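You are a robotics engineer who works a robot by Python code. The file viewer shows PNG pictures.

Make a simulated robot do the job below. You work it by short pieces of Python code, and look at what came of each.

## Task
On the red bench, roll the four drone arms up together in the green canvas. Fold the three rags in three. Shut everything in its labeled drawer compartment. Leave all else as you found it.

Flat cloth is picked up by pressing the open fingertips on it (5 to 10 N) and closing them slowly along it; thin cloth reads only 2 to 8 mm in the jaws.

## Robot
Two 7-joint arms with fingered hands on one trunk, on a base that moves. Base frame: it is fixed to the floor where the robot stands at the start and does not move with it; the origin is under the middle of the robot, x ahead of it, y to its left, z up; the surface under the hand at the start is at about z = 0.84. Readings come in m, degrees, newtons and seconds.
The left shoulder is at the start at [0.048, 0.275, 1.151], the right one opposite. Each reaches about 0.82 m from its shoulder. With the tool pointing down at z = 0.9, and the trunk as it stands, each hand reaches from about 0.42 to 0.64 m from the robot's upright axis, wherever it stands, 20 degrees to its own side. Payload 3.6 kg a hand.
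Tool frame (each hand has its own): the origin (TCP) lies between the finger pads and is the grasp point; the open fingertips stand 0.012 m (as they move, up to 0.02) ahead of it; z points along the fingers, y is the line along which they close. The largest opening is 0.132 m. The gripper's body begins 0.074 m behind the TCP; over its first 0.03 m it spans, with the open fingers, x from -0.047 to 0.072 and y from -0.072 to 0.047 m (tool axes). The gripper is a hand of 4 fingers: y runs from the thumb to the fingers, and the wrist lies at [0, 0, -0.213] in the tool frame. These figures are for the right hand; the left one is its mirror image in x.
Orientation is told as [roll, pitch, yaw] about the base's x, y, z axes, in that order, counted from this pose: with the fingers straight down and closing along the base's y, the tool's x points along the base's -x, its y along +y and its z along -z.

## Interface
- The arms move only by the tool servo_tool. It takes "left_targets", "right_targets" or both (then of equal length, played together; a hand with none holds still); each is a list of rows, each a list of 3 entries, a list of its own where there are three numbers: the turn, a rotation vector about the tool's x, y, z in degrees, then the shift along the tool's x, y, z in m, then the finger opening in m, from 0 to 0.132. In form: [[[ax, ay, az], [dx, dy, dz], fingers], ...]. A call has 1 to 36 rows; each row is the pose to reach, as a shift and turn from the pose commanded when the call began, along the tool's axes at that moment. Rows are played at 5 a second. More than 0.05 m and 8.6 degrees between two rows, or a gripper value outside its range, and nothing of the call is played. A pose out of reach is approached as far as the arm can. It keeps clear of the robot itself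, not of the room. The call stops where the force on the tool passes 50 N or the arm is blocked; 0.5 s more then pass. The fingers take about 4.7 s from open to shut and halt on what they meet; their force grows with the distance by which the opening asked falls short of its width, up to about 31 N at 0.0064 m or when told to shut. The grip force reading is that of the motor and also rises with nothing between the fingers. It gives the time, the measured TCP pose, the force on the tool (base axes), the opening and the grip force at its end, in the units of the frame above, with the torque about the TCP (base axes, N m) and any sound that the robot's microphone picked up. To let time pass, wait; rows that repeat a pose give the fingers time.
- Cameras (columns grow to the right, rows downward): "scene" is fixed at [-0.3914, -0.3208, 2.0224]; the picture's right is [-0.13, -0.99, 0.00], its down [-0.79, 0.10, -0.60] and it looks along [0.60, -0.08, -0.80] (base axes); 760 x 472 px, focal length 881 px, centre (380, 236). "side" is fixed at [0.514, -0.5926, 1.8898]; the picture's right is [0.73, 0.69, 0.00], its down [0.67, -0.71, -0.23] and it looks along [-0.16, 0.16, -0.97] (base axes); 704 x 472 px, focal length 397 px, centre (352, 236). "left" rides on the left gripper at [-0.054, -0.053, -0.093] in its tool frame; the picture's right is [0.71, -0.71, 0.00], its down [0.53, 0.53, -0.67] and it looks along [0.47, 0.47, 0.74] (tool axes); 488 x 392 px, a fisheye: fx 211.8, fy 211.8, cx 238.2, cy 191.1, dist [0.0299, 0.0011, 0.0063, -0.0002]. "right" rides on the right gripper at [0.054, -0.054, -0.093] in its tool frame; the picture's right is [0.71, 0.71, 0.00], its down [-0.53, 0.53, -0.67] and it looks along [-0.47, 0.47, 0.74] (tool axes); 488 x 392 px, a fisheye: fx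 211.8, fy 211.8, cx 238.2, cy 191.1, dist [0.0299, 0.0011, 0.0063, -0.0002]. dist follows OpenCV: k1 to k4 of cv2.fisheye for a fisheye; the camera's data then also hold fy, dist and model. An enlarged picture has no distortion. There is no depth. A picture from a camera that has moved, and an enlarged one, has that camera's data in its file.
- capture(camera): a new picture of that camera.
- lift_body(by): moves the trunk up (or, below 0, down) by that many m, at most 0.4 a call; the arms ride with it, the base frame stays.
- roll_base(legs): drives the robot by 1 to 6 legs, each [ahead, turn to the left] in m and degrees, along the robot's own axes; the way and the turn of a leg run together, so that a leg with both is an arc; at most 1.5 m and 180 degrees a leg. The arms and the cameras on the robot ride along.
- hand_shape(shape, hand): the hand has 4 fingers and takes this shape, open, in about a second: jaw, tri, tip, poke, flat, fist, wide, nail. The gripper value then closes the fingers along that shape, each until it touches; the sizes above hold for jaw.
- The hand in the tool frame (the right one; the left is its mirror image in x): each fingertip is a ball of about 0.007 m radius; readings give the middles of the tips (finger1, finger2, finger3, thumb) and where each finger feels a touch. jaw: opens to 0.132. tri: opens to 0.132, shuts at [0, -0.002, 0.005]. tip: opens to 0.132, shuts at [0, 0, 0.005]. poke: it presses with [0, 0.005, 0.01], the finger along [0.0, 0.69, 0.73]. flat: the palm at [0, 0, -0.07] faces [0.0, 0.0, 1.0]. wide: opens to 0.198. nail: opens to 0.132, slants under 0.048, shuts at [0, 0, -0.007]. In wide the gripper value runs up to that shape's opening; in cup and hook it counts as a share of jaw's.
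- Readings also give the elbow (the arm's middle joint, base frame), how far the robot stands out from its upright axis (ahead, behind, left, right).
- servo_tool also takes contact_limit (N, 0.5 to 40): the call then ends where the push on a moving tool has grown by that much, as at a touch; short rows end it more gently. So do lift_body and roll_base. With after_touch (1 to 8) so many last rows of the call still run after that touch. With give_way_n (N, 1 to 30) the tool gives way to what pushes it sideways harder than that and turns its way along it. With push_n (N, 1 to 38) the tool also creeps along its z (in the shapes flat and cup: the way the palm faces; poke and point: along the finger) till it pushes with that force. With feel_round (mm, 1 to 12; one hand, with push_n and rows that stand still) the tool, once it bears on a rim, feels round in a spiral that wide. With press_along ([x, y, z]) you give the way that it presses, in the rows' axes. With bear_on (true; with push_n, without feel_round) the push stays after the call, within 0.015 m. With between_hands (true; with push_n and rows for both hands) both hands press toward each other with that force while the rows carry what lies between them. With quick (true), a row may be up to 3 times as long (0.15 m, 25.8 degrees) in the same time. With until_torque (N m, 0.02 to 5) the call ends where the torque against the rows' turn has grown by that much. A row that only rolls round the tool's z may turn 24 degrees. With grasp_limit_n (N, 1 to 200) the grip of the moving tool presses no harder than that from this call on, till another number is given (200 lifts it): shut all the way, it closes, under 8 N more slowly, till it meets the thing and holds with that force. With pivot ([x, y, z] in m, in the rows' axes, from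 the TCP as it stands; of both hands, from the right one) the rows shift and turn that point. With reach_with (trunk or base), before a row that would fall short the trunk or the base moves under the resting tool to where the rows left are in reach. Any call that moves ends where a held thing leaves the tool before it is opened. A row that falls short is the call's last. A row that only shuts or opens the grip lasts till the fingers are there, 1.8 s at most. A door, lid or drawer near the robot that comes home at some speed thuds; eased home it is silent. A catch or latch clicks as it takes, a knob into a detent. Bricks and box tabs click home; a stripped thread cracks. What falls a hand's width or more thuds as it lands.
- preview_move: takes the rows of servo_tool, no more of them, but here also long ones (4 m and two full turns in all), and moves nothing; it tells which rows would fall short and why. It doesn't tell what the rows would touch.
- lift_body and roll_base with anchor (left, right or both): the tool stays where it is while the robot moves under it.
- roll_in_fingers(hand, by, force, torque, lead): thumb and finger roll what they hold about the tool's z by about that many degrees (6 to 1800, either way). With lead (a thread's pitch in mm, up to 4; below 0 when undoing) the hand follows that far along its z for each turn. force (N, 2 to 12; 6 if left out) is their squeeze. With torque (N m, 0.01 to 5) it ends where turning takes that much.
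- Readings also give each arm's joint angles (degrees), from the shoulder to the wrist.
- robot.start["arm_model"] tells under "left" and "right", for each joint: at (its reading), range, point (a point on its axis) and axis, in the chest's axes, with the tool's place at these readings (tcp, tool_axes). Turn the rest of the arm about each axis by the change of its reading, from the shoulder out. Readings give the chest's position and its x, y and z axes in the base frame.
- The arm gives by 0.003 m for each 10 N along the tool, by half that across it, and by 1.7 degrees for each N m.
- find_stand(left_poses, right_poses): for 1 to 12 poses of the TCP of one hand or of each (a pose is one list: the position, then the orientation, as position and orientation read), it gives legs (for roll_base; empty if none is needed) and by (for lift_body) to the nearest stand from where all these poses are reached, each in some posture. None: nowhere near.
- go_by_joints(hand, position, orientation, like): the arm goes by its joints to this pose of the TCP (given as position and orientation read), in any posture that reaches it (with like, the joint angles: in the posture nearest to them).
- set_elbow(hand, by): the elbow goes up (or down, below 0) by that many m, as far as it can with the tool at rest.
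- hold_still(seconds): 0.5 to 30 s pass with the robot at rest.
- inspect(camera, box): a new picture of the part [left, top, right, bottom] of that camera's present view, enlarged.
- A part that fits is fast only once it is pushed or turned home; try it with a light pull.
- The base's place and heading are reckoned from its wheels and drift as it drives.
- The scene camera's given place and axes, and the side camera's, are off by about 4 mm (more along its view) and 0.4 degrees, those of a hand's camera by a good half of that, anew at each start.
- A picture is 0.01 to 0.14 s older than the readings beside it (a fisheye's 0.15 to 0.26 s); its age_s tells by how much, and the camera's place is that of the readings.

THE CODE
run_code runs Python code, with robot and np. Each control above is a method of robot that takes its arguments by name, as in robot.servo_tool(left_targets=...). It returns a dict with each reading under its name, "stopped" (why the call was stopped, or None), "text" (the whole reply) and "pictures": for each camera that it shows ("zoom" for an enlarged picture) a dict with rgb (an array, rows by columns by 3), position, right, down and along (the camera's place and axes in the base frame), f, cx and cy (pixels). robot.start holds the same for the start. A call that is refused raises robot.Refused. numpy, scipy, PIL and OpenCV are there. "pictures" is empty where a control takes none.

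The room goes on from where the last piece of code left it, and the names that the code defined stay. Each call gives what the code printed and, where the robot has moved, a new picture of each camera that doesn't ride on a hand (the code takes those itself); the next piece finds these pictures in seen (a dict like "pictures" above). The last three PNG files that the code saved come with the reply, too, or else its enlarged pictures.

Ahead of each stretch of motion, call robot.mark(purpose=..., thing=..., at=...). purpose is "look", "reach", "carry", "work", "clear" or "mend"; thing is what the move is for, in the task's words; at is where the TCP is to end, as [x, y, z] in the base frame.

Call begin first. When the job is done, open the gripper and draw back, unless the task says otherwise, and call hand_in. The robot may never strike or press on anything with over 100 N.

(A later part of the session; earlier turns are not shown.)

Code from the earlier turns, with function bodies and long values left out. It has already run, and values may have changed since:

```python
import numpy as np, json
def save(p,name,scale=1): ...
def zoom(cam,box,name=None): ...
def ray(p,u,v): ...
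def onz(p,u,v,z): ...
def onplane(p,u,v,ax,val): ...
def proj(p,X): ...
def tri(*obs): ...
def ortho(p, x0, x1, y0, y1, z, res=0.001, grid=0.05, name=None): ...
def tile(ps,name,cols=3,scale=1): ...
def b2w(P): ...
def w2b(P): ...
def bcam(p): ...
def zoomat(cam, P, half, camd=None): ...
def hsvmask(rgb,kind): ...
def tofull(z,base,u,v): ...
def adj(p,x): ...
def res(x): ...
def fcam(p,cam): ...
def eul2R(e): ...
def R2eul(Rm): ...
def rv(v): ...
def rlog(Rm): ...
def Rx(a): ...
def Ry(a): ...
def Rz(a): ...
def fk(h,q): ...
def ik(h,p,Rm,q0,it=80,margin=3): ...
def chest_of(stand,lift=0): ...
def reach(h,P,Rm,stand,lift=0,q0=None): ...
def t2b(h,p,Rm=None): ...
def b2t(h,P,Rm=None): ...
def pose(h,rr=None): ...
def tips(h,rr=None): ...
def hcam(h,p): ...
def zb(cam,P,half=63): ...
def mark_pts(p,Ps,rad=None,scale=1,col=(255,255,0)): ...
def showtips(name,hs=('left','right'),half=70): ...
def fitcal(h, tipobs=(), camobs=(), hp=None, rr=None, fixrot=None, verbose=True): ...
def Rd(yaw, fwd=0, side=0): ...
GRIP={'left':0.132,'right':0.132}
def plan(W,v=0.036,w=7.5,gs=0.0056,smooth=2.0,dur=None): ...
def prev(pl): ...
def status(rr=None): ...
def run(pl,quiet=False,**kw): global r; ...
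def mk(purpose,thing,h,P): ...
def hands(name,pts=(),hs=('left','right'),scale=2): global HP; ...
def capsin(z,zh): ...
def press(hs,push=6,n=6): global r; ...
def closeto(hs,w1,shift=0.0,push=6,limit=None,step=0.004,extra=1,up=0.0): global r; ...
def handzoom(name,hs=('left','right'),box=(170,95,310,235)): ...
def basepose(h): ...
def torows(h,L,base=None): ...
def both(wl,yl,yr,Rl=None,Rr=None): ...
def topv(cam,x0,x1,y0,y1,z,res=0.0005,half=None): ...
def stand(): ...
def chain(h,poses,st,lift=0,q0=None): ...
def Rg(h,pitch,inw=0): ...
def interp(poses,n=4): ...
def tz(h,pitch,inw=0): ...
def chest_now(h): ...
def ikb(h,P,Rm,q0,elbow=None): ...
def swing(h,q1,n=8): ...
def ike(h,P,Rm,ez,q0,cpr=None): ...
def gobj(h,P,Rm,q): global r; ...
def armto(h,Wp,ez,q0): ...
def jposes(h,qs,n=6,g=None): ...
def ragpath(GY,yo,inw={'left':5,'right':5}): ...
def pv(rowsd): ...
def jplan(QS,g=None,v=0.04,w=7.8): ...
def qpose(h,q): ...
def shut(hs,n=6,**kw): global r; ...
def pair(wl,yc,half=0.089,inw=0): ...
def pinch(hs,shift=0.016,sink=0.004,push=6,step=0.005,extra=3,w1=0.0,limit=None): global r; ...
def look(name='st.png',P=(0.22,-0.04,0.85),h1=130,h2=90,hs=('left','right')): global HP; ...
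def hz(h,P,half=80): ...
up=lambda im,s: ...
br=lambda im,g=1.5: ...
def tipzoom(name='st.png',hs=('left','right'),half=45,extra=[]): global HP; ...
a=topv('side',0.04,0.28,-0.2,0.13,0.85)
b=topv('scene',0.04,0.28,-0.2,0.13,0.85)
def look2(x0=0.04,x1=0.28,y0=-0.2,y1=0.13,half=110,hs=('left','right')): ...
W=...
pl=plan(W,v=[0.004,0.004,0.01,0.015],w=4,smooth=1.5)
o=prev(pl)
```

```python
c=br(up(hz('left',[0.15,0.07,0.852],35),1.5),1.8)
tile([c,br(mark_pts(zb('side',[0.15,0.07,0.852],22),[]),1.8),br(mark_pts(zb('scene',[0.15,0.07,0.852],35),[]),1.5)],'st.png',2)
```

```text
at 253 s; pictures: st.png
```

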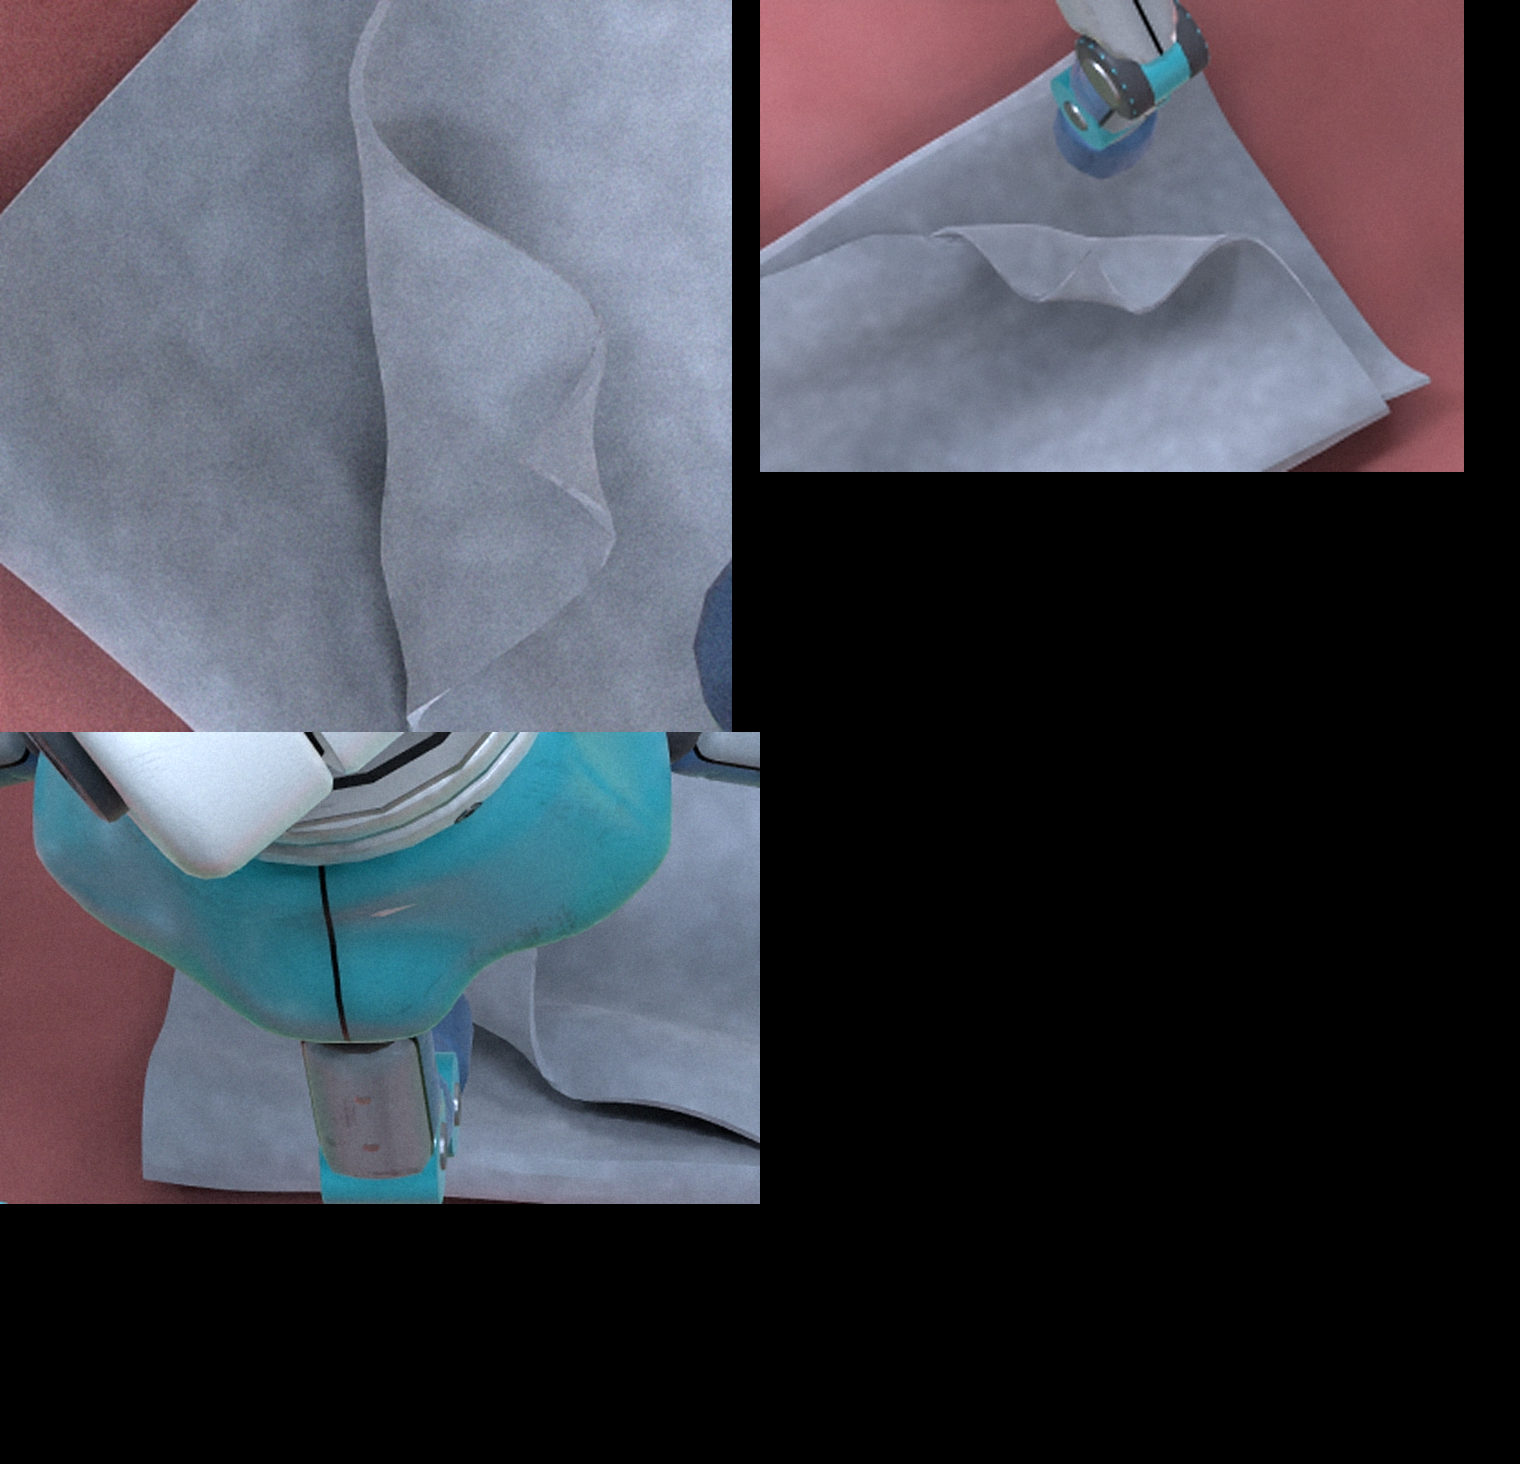

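```python
def bythumb(P,Rm,w): return np.array(P)-Rm@np.array([0,-(w/2+0.007),0.005])
def Rt(yaw,tilt): return Rd(yaw)@Rx(tilt)   # tilt about the tool's x
RL=Rt(66,-22); print((RL@[0,-1,0]).round(2))
if (RL@[0,-1,0])[2]>0: RL=Rt(66,22); sg=1
else: sg=-1
RR=Rt(88,22*sg); w=0.055
W={'left':[(bythumb([0.183,0.046,0.885],RL,w),RL,w),(bythumb([0.177,0.049,0.859],RL,w),RL,w),(bythumb([0.148,0.069,0.8575],RL,w),RL,w),(bythumb([0.120,0.089,0.856],RL,w),RL,w),(bythumb([0.118,0.090,0.89],RL,w),RL,w)],
   'right':[([0.15,-0.165,0.925],Rd(88,0),w),([0.17,-0.165,0.92],RR,w),([0.18,-0.16,0.915],RR,w),([0.185,-0.15,0.91],RR,w),([0.19,-0.14,0.90],RR,w)]}
pl=plan(W,v=[0.025,0.012,0.008,0.008,0.015],smooth=1.5); o=prev(pl)
if 'every row is in reach' in o['text']:
    mk('mend','grey rag','left',W['left'][3][0]); run(pl)
    look2(half=150)
```

```text
[ 0.85 -0.38 -0.37]
23 rows: every row is in reach
left fingertips at the last pose, as now bent (base frame): [[0.275, -0.225, 0.917], [0.193, -0.283, 0.914], [0.159, -0.378, 0.916], [0.232, -0.313, 0.894]]
right fingertips at the last pose, as now bent (base frame): [[0.23, -0.651, 0.902], [0.226, -0.552, 0.9], [0.281, -0.467, 0.903], [0.274, -0.565, 0.879]]
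t 258.7 stopped None {"left joints allow a turn about the tool's z of": [70.0, -320.0], "right joints allow a turn about the tool's z of": [320.0, -40.0]}
  left [0.0908 0.1018 0.9076] [22.1 -0.2 66.3] F [0.4 0.5 0.9] w 0.0525 gf 0.1 q [91, 48, -88, 123, 112, -79, -102] el [0.21 0.34 1.18] {"left joints allow a turn about the tool's z of": [70.0, -320.0]}
  right [ 0.1898 -0.1402  0.9002] [22.1  0.  88. ] F [-0.2 -0.1  0.1] w 0.054 gf 0.1 q [89, 28, -83, 78, 111, -93, -127] el [ 0.07 -0.35  1.15] {"right joints allow a turn about the tool's z of": [320.0, -40.0]}
at 259 s; pictures: scene, side, st.png
```

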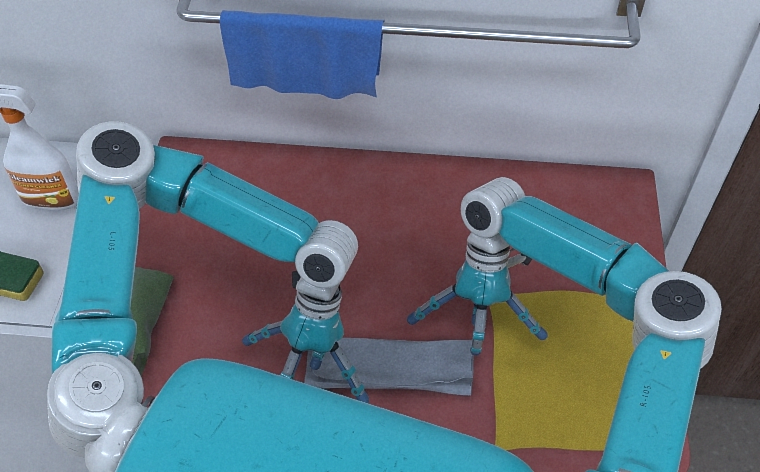

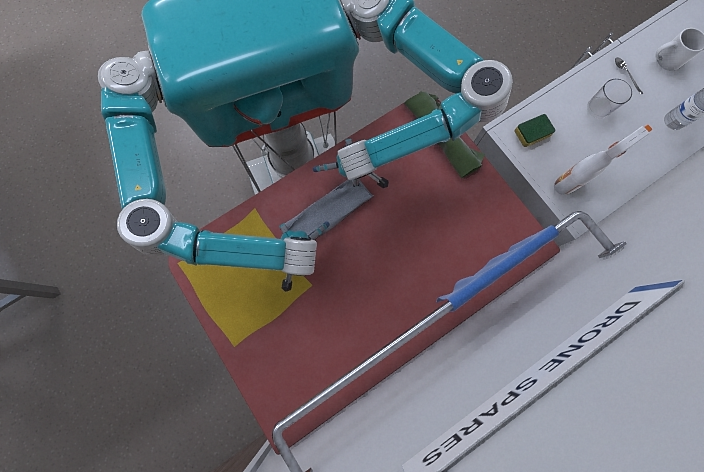

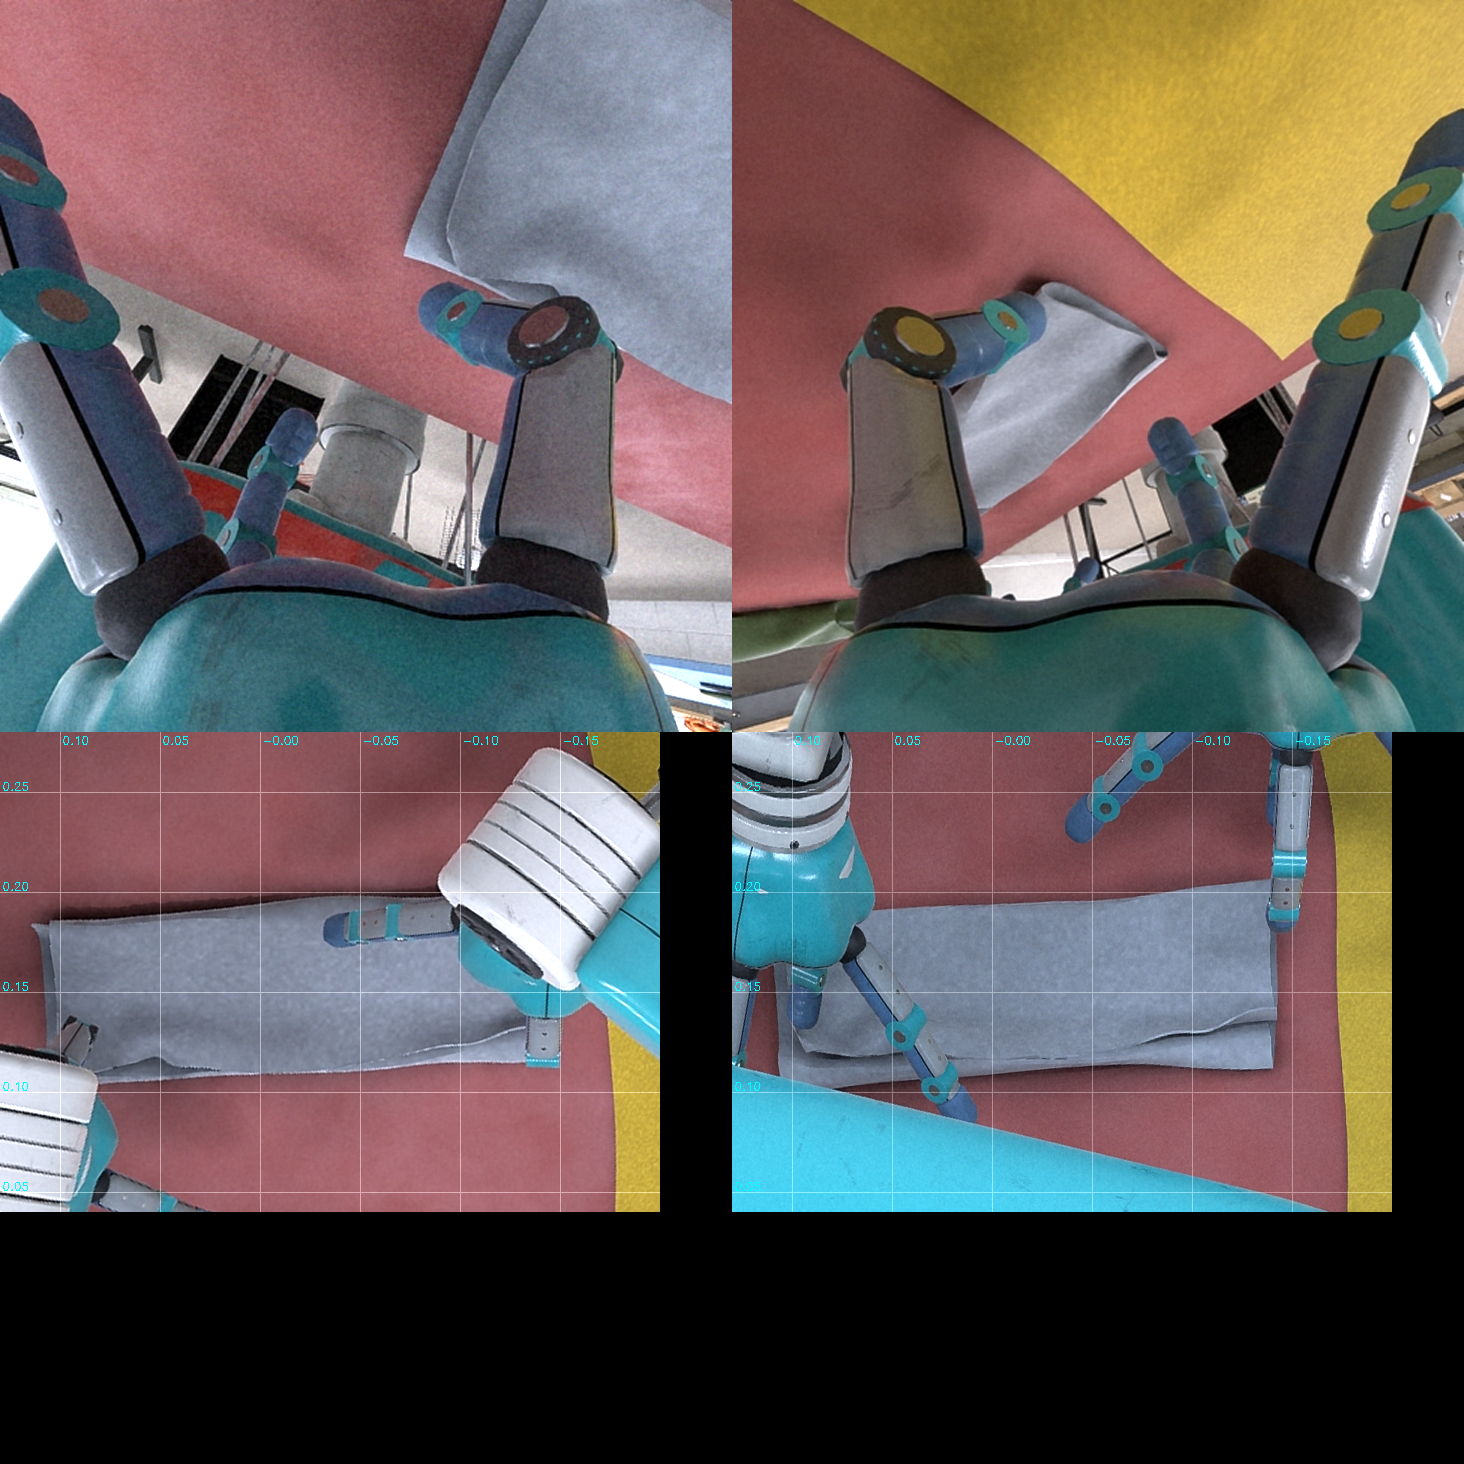

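```python
RL=Rt(72,22); RR=Rt(88,22)
W={'left':[(bythumb([0.205,0.084,0.885],RL,w),RL,w),(bythumb([0.205,0.082,0.853],RL,w),RL,w),(bythumb([0.104,0.082,0.853],RL,w),RL,w),(bythumb([0.118,0.082,0.89],RL,w),RL,w)],
   'right':[(bythumb([0.220,-0.125,0.875],RR,w),RR,w),(bythumb([0.218,-0.120,0.851],RR,w),RR,w),(bythumb([0.106,-0.120,0.851],RR,w),RR,w),(bythumb([0.12,-0.120,0.89],RR,w),RR,w)]}
pl=plan(W,v=[0.03,0.012,0.014,0.018],smooth=1.2); o=prev(pl)
if 'every row is in reach' in o['text']:
    mk('carry','grey rag','left',W['left'][2][0]); run(pl)
    a=topv('side',-0.03,0.33,-0.45,0.15,0.85,res=0.0007); z=zoom('scene',[200,0,400,124]); tile([br(a),mark_pts(z,[])],'st.png',2)
```

```text
21 rows: left hand would fall short: row 15, 16, 17, 18, 19, 20, 21 (row 15: joint 4 at its end (1 is at the shoulder); short by 0.008 m and 0.0 degrees; the last pose is in reach with the trunk moved by 0.1 m; with reach_with the robot looks for a place from which the rows are in reach)
left fingertips at the last pose, as now bent (base frame): [[0.254, -0.223, 0.891], [0.182, -0.292, 0.864], [0.154, -0.387, 0.891], [0.236, -0.325, 0.89]]
right fingertips at the last pose, as now bent (base frame): [[0.128, -0.605, 0.883], [0.128, -0.507, 0.858], [0.178, -0.421, 0.885], [0.188, -0.523, 0.884]]
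at 259 s; pictures: scene, side
```

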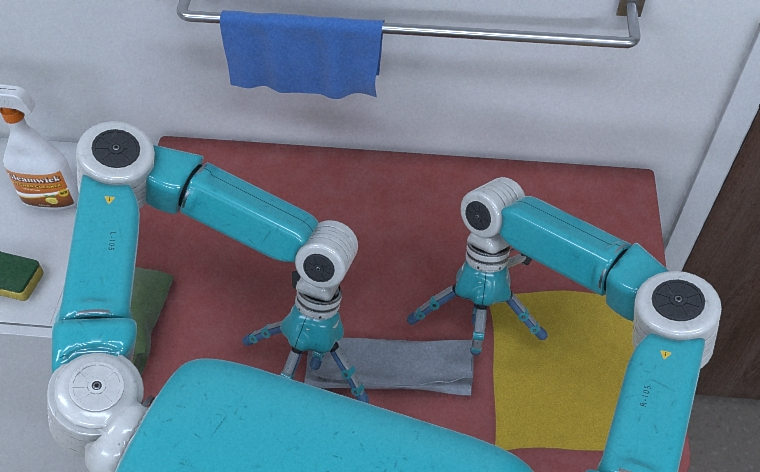

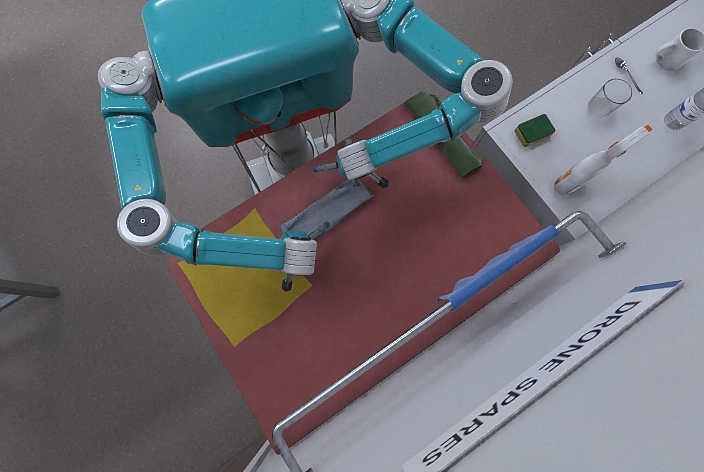

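```python
RL=Rt(72,-22); RR=Rt(88,-22)
W={'left':[(bythumb([0.205,0.084,0.885],RL,w),RL,w),(bythumb([0.205,0.082,0.853],RL,w),RL,w),(bythumb([0.104,0.082,0.853],RL,w),RL,w),(bythumb([0.118,0.082,0.89],RL,w),RL,w)],
   'right':[(bythumb([0.220,-0.125,0.875],RR,w),RR,w),(bythumb([0.218,-0.120,0.851],RR,w),RR,w),(bythumb([0.106,-0.120,0.851],RR,w),RR,w),(bythumb([0.12,-0.120,0.89],RR,w),RR,w)]}
pl=plan(W,v=[0.03,0.012,0.014,0.018],smooth=1.2); o=prev(pl)
if 'every row is in reach' in o['text']:
    mk('carry','grey rag','left',W['left'][2][0]); run(pl)
    a=topv('side',-0.03,0.33,-0.45,0.15,0.85,res=0.0007); z=zoom('scene',[200,0,400,124]); tile([br(a),mark_pts(z,[])],'st.png',2)
```

```text
18 rows: every row is in reach
left fingertips at the last pose, as now bent (base frame): [[0.263, -0.229, 0.917], [0.181, -0.291, 0.916], [0.163, -0.393, 0.917], [0.235, -0.324, 0.89]]
right fingertips at the last pose, as now bent (base frame): [[0.138, -0.608, 0.909], [0.128, -0.506, 0.91], [0.189, -0.424, 0.911], [0.188, -0.523, 0.884]]
t 262.7 stopped None {"left joints allow a turn about the tool's z of": [80.0, -310.0], "right joints allow a turn about the tool's z of": [320.0, -70.0]}
  left [0.0892 0.0917 0.9079] [22.  -0.3 71.8] F [0.2 0.6 1.3] w 0.0525 gf 0.1 q [91, 47, -88, 122, 112, -77, -97] el [0.21 0.34 1.18] {"left joints allow a turn about the tool's z of": [80.0, -310.0]}
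  right [ 0.09   -0.1185  0.9084] [22.1 -0.1 88. ] F [-0.3  0.  -0.2] w 0.054 gf 0.0 q [90, 35, -84, 105, 112, -85, -108] el [ 0.06 -0.38  1.17] {"right joints allow a turn about the tool's z of": [320.0, -70.0]}
at 263 s; pictures: scene, side, st.png
```

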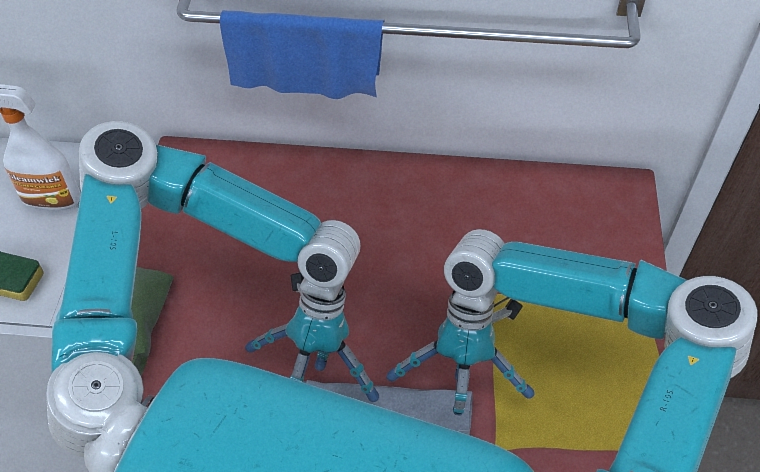

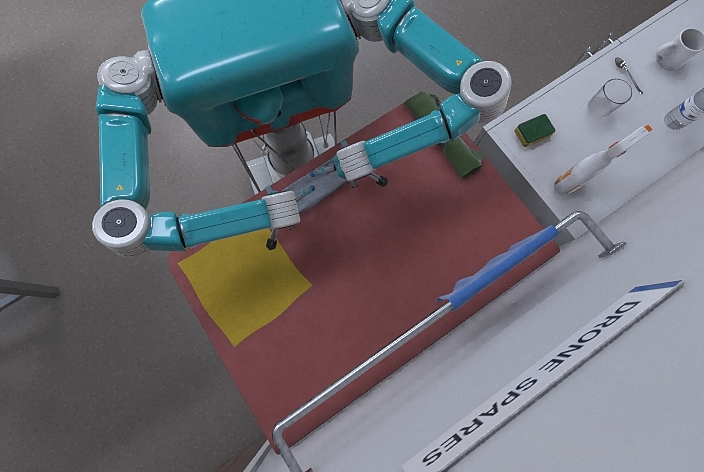

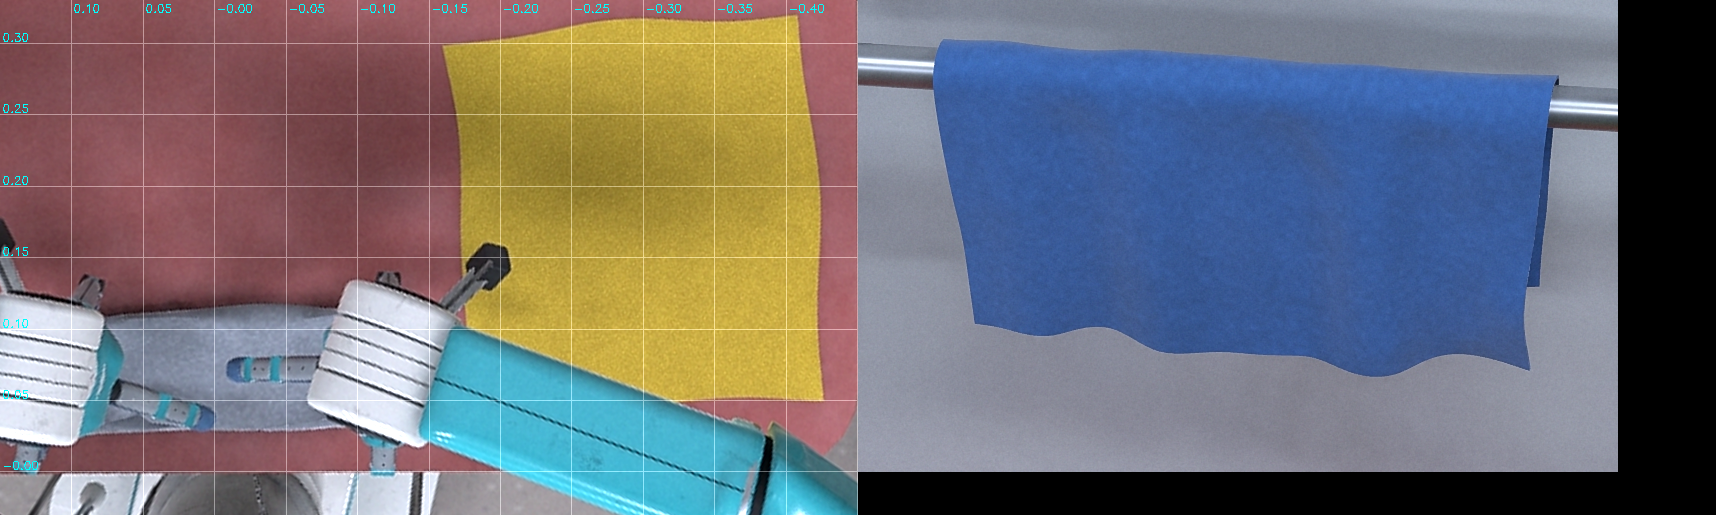

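```python
A=zb('scene',[0.5,0.15,1.08],95); Bz=zb('side',[0.5,0.15,1.1],85)
G=[[0.503,y,1.064] for y in (0.037,0.06,0.15,0.244,0.267)]
tile([br(mark_pts(A,G,scale=2),1.2),br(mark_pts(Bz,G,scale=2),1.2)],'st.png',1)
```

```text
at 263 s; pictures: st.png
```

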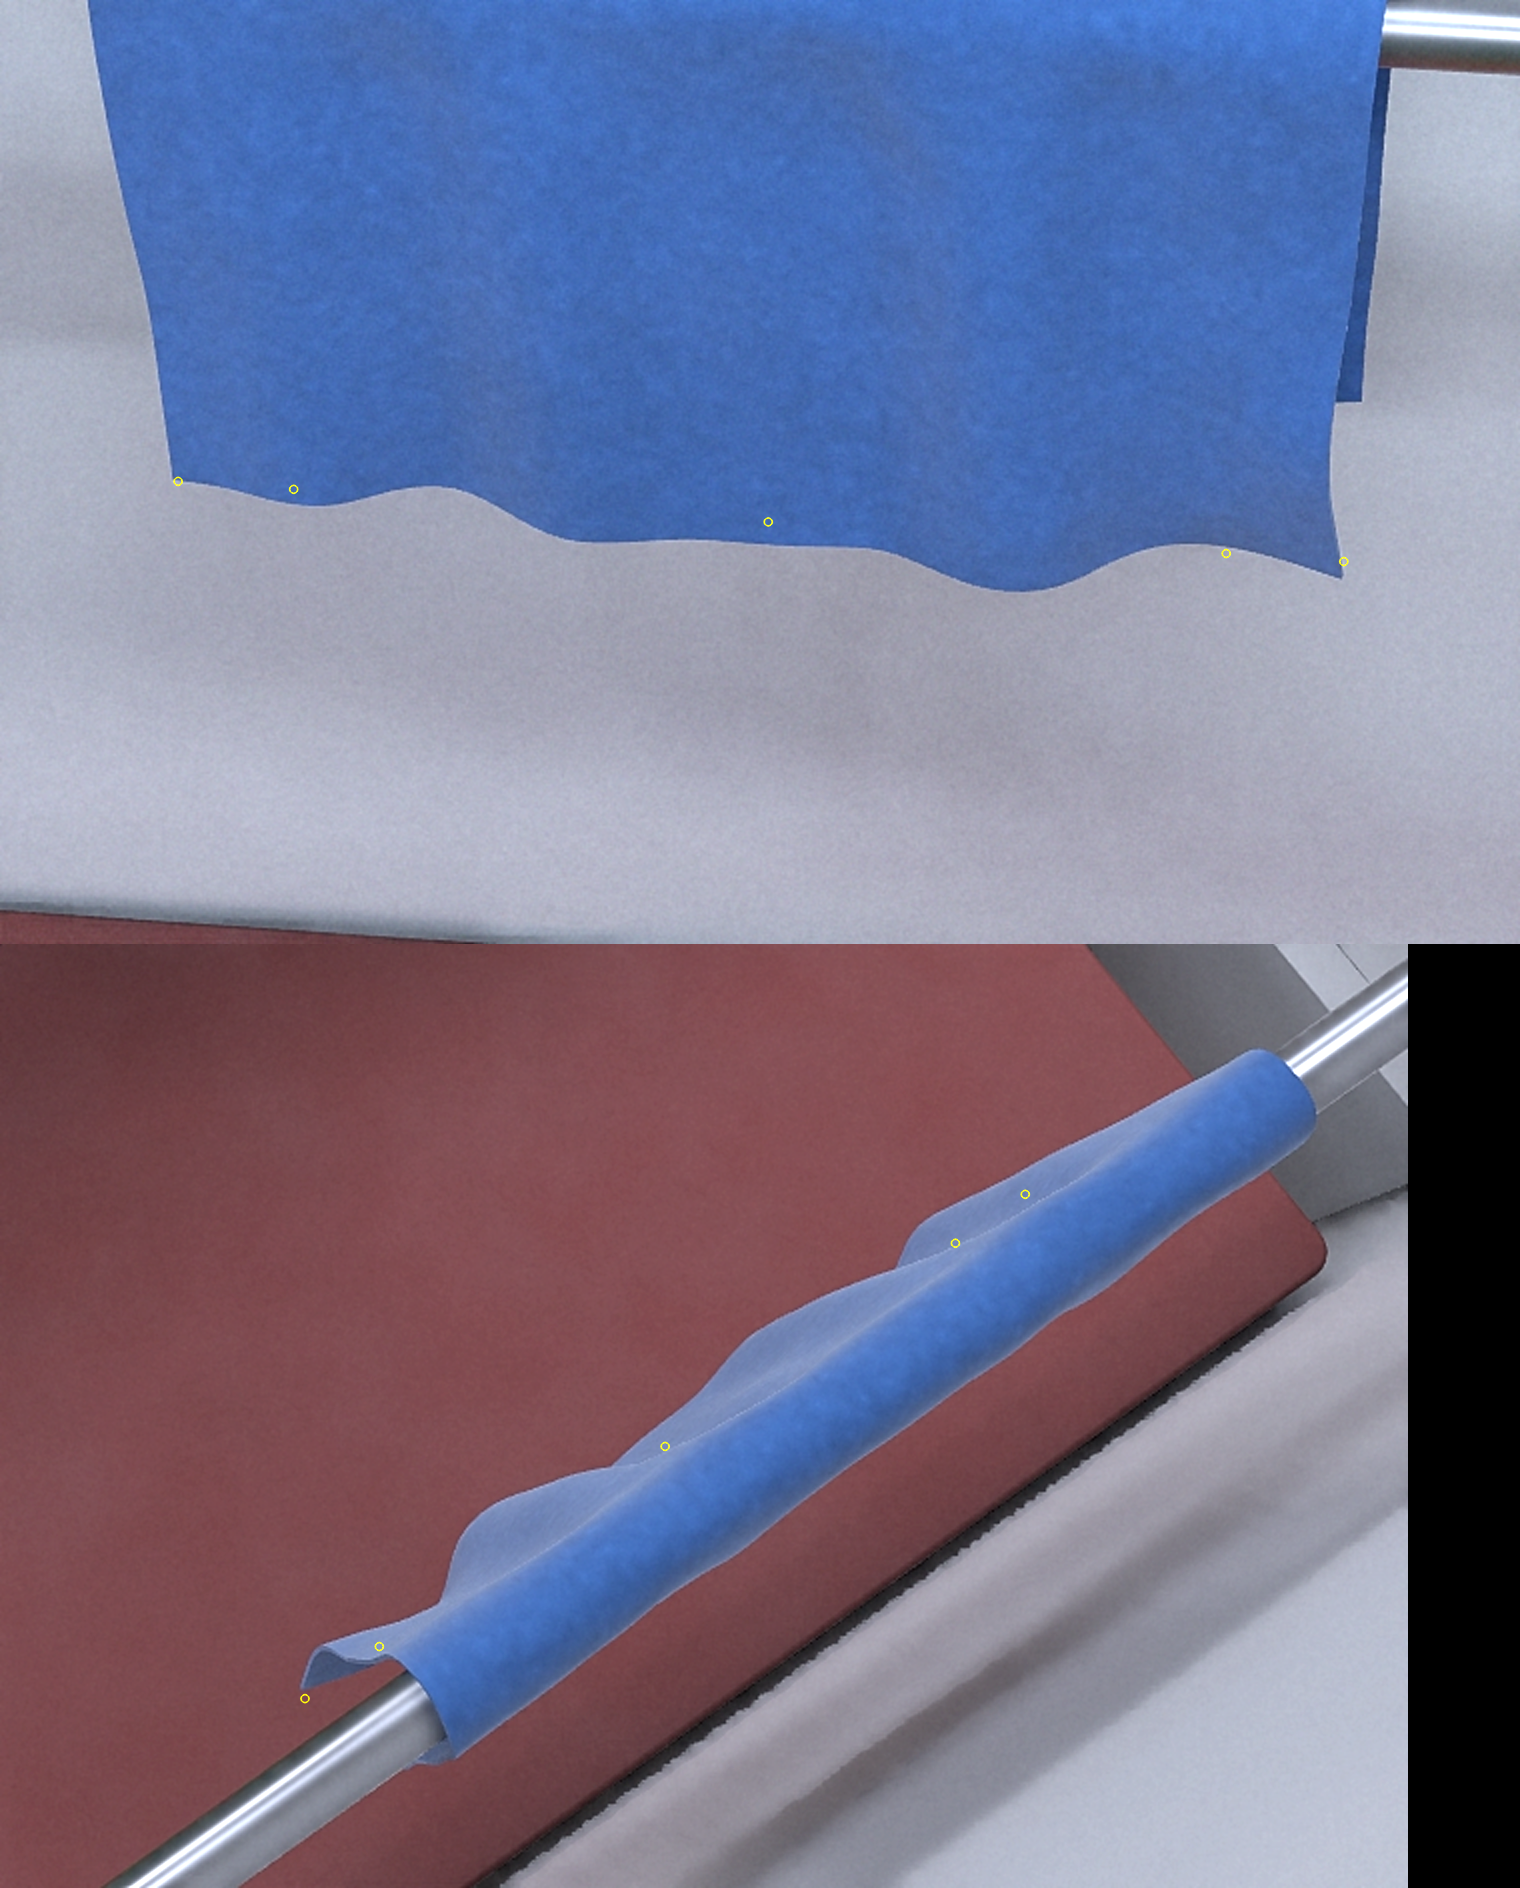

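```python
st=(-0.202,0.034,8.0)
for h,y,gx in (('left',0.244,0.498),('right',0.06,0.505)):
    print(h,chain(h,[([0.2,y,0.96],Rg(h,20)),([0.33,y,1.0],Rg(h,75)),([0.462,y,1.055],Rg(h,120,5)),([gx,y,1.089],Rg(h,120,5))],st))
mk('reach','blue rag','left',[0.498,0.244,1.077])
for h in ('left','right'):
    r=robot.hand_shape(shape='jaw',hand=h); GRIP[h]=0.132
r=robot.roll_base(legs=[[0,21.0]]); status(); print(stand())
W={h:[([0.2,y,0.96],Rg(h,20),0.11),([0.33,y,1.0],Rg(h,75),0.09),([0.445,y,1.045],Rg(h,120,5),0.07)] for h,y in (('left',0.244),('right',0.06))}
pl=plan(W,v=0.04,w=8); o=prev(pl)
```

```text
left ['[100, 58, -90, 125, 79, -70, -51] ez1.24', '[86, 52, -94, 123, 3, -77, -27] ez1.16', '[72, 34, -86, 74, -58, -66, 0] ez1.06', '[74, 31, -81, 66, -59, -59, 2] ez1.07']
right ['[109, 32, -91, 113, 84, -77, -22] ez1.25', '[113, 21, -113, 110, 35, -94, 1] ez1.25', '[75, 21, -87, 72, -45, -84, -18] ez1.05', '[76, 20, -81, 63, -47, -74, -17] ez1.06']
t 266.7 stopped None {}
  left [0.047  0.1767 0.9082] [21.9  0.1 93.6] F [0.4 0.8 1.1] w 0.1317 gf 0.1 q [91, 48, -88, 123, 112, -76, -97] el [0.07 0.46 1.18] {}
  right [ 0.1253 -0.0192  0.9081] [ 2.210e+01 -1.000e-01  1.093e+02] F [-0.3 -0.4  0.3] w 0.1317 gf 0.0 q [90, 35, -84, 105, 112, -85, -108] el [ 0.19 -0.28  1.16] {}
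(np.float64(-0.204), np.float64(0.014), np.float64(7.5))
25 rows: every row is in reach
left fingertips at the last pose, as now bent (base frame): [[0.637, -0.203, 1.003], [0.604, -0.301, 1.004], [0.555, -0.285, 1.093], [0.588, -0.187, 1.093]]
right fingertips at the last pose, as now bent (base frame): [[0.571, -0.475, 1.001], [0.584, -0.376, 0.996], [0.533, -0.369, 1.086], [0.518, -0.471, 1.086]]
at 267 s; pictures: scene, side
```

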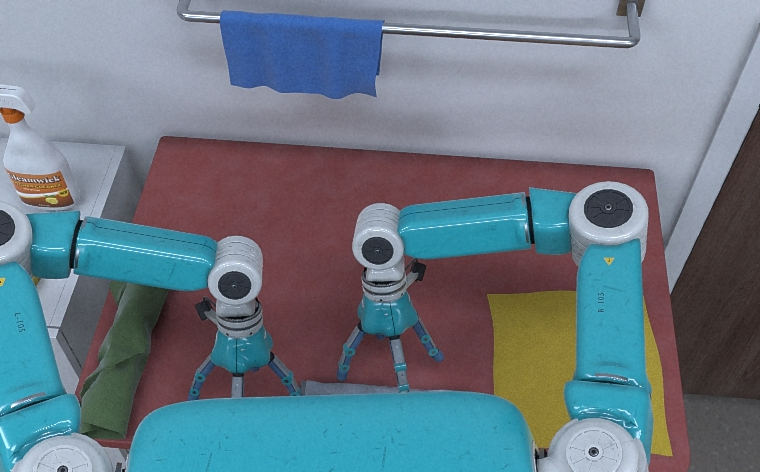

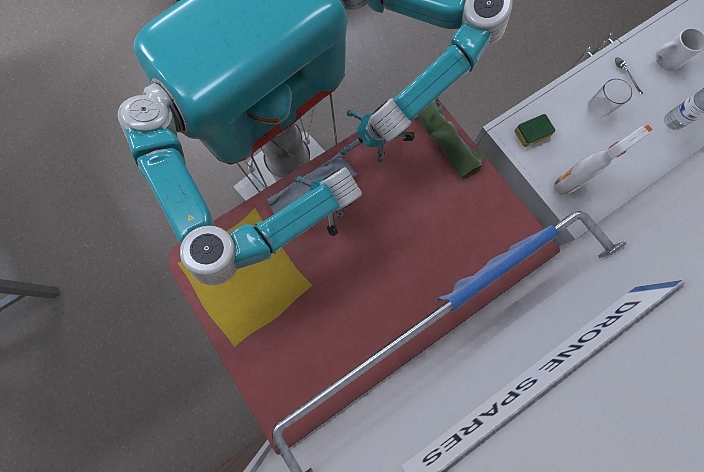

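```python
run(pl); showtips('st.png',('left','right'),60)
```

```text
t 272.2 stopped None {"left joints allow a turn about the tool's z of": [200.0, -180.0], "right joints allow a turn about the tool's z of": [200.0, -50.0]}
  left [0.4456 0.2443 1.0443] [-129.2   37.7   58.3] F [-1.9  2.2 -2. ] w 0.0696 gf 0.1 q [74, 38, -94, 79, -55, -72, 4] el [0.08 0.44 1.08] {"left joints allow a turn about the tool's z of": [200.0, -180.0]}
  right [0.445  0.0606 1.0449] [-128.9  -37.8  121.4] F [-1.   0.7 -1. ] w 0.0696 gf 0.1 q [99, 8, -130, 70, -3, -99, 9] el [ 0.17 -0.13  1.15] {"right joints allow a turn about the tool's z of": [200.0, -50.0]}
at 272 s; pictures: scene, side, st.png
```

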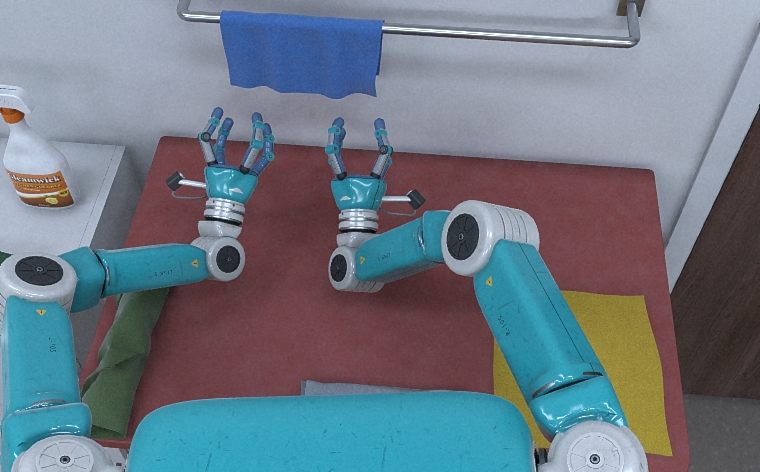

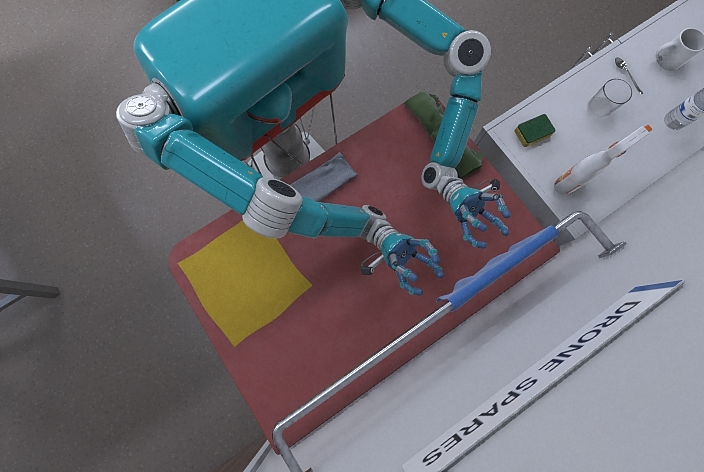

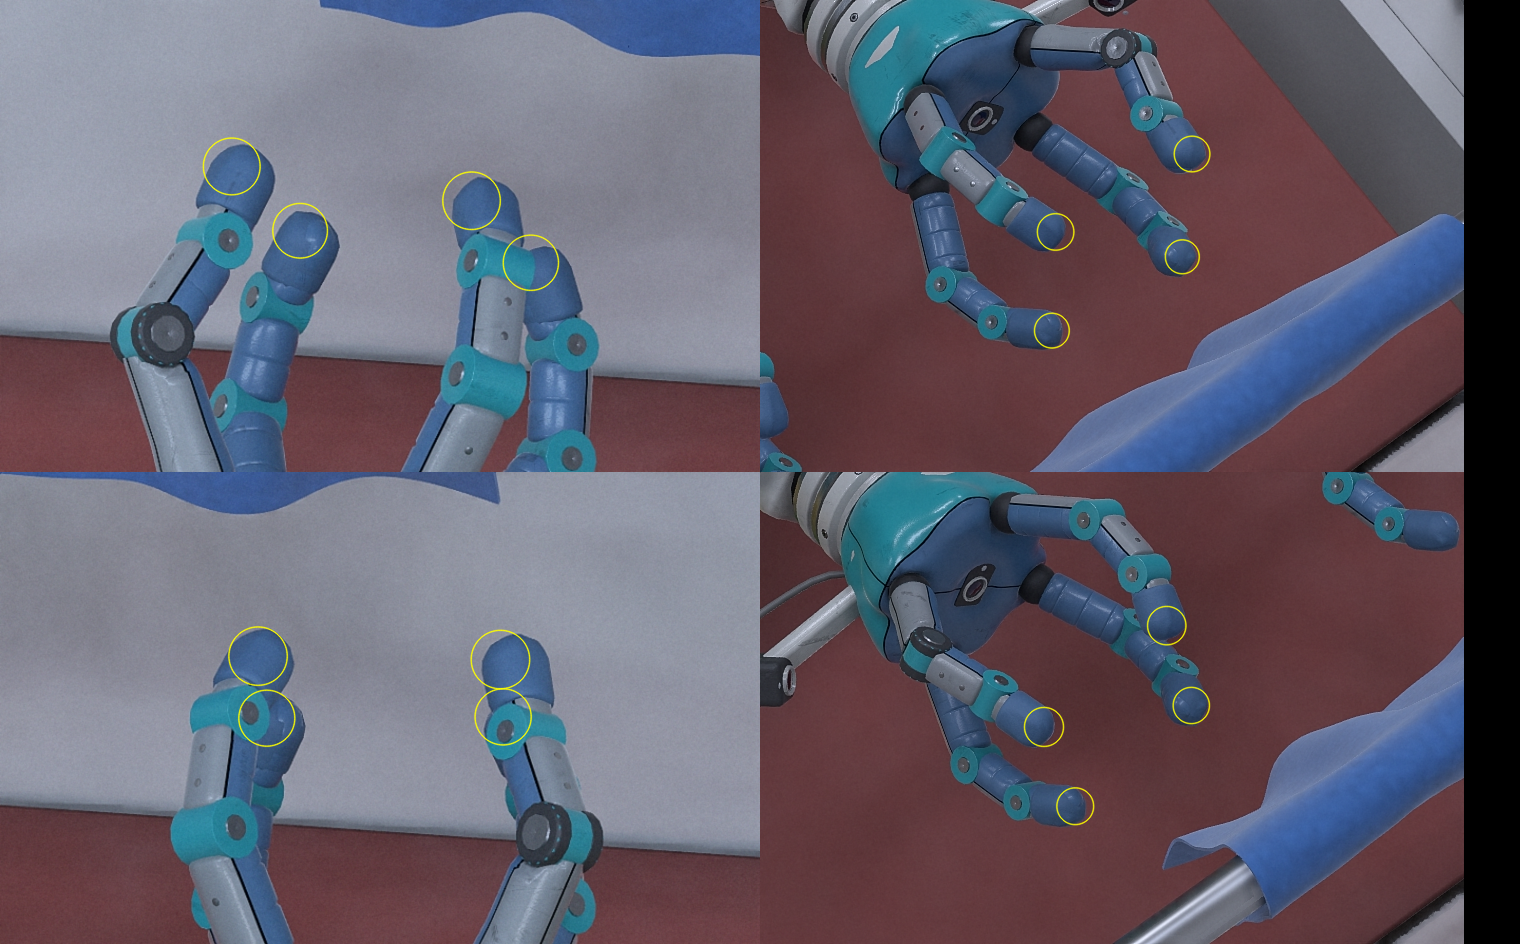

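```python
GZ=1.077
W={}
for h,y,gx in (('left',0.246,0.501),('right',0.062,0.506)):
    R_=Rg(h,120,5); W[h]=[([gx-0.035,y,1.055],R_,0.07),([gx-0.004,y,GZ-0.012],R_,0.066),([gx-0.002,y,GZ+0.012],R_,0.052),([gx,y,GZ],R_,0.0)]
pl=plan(W,v=[0.02,0.015,0.01,0.01],smooth=1.2)
for h in pl: pl[h]+= [pl[h][-1]]*2
o=prev(pl)
if 'every row is in reach' in o['text']:
    run(pl)
    if r['stopped']: shut(('left','right'),4); GRIP['left']=GRIP['right']=0
    tipzoom(half=70,extra=[br(mark_pts(zb('scene',[0.5,0.15,1.08],95),[]),1.2),br(mark_pts(zb('side',[0.5,0.15,1.1],85),[]),1.2)])
```

```text
19 rows: every row is in reach
left fingertips at the last pose, as now bent (base frame): [[0.673, -0.232, 1.056], [0.655, -0.288, 1.055], [0.627, -0.278, 1.106], [0.645, -0.222, 1.106]]
right fingertips at the last pose, as now bent (base frame): [[0.621, -0.467, 1.048], [0.629, -0.409, 1.048], [0.6, -0.405, 1.098], [0.592, -0.463, 1.098]]
t 277.0 stopped None {"left joints allow a turn about the tool's z of": [200.0, -170.0], "right joints allow a turn about the tool's z of": [190.0, -90.0]}
  left [0.5008 0.2463 1.0775] [-129.2   37.8   58.8] F [-2.   2.4 -2.1] w 0.0107 gf 8.1 q [78, 33, -92, 65, -54, -63, 9] el [0.09 0.41 1.09] {'left_mean force': [-1.39, 2.76, -2.07], "left joints allow a turn about the tool's z of": [200.0, -170.0]}
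  right [0.5062 0.0618 1.0772] [-129.3  -37.6  121.6] F [-0.9  0.5 -1. ] w 0.0196 gf 8.3 q [96, 9, -124, 54, -9, -84, 6] el [ 0.17 -0.14  1.14] {'right_mean force': [-0.68, 0.72, -0.8], "right joints allow a turn about the tool's z of": [190.0, -90.0]}
at 281 s; pictures: scene, side, st.png
```

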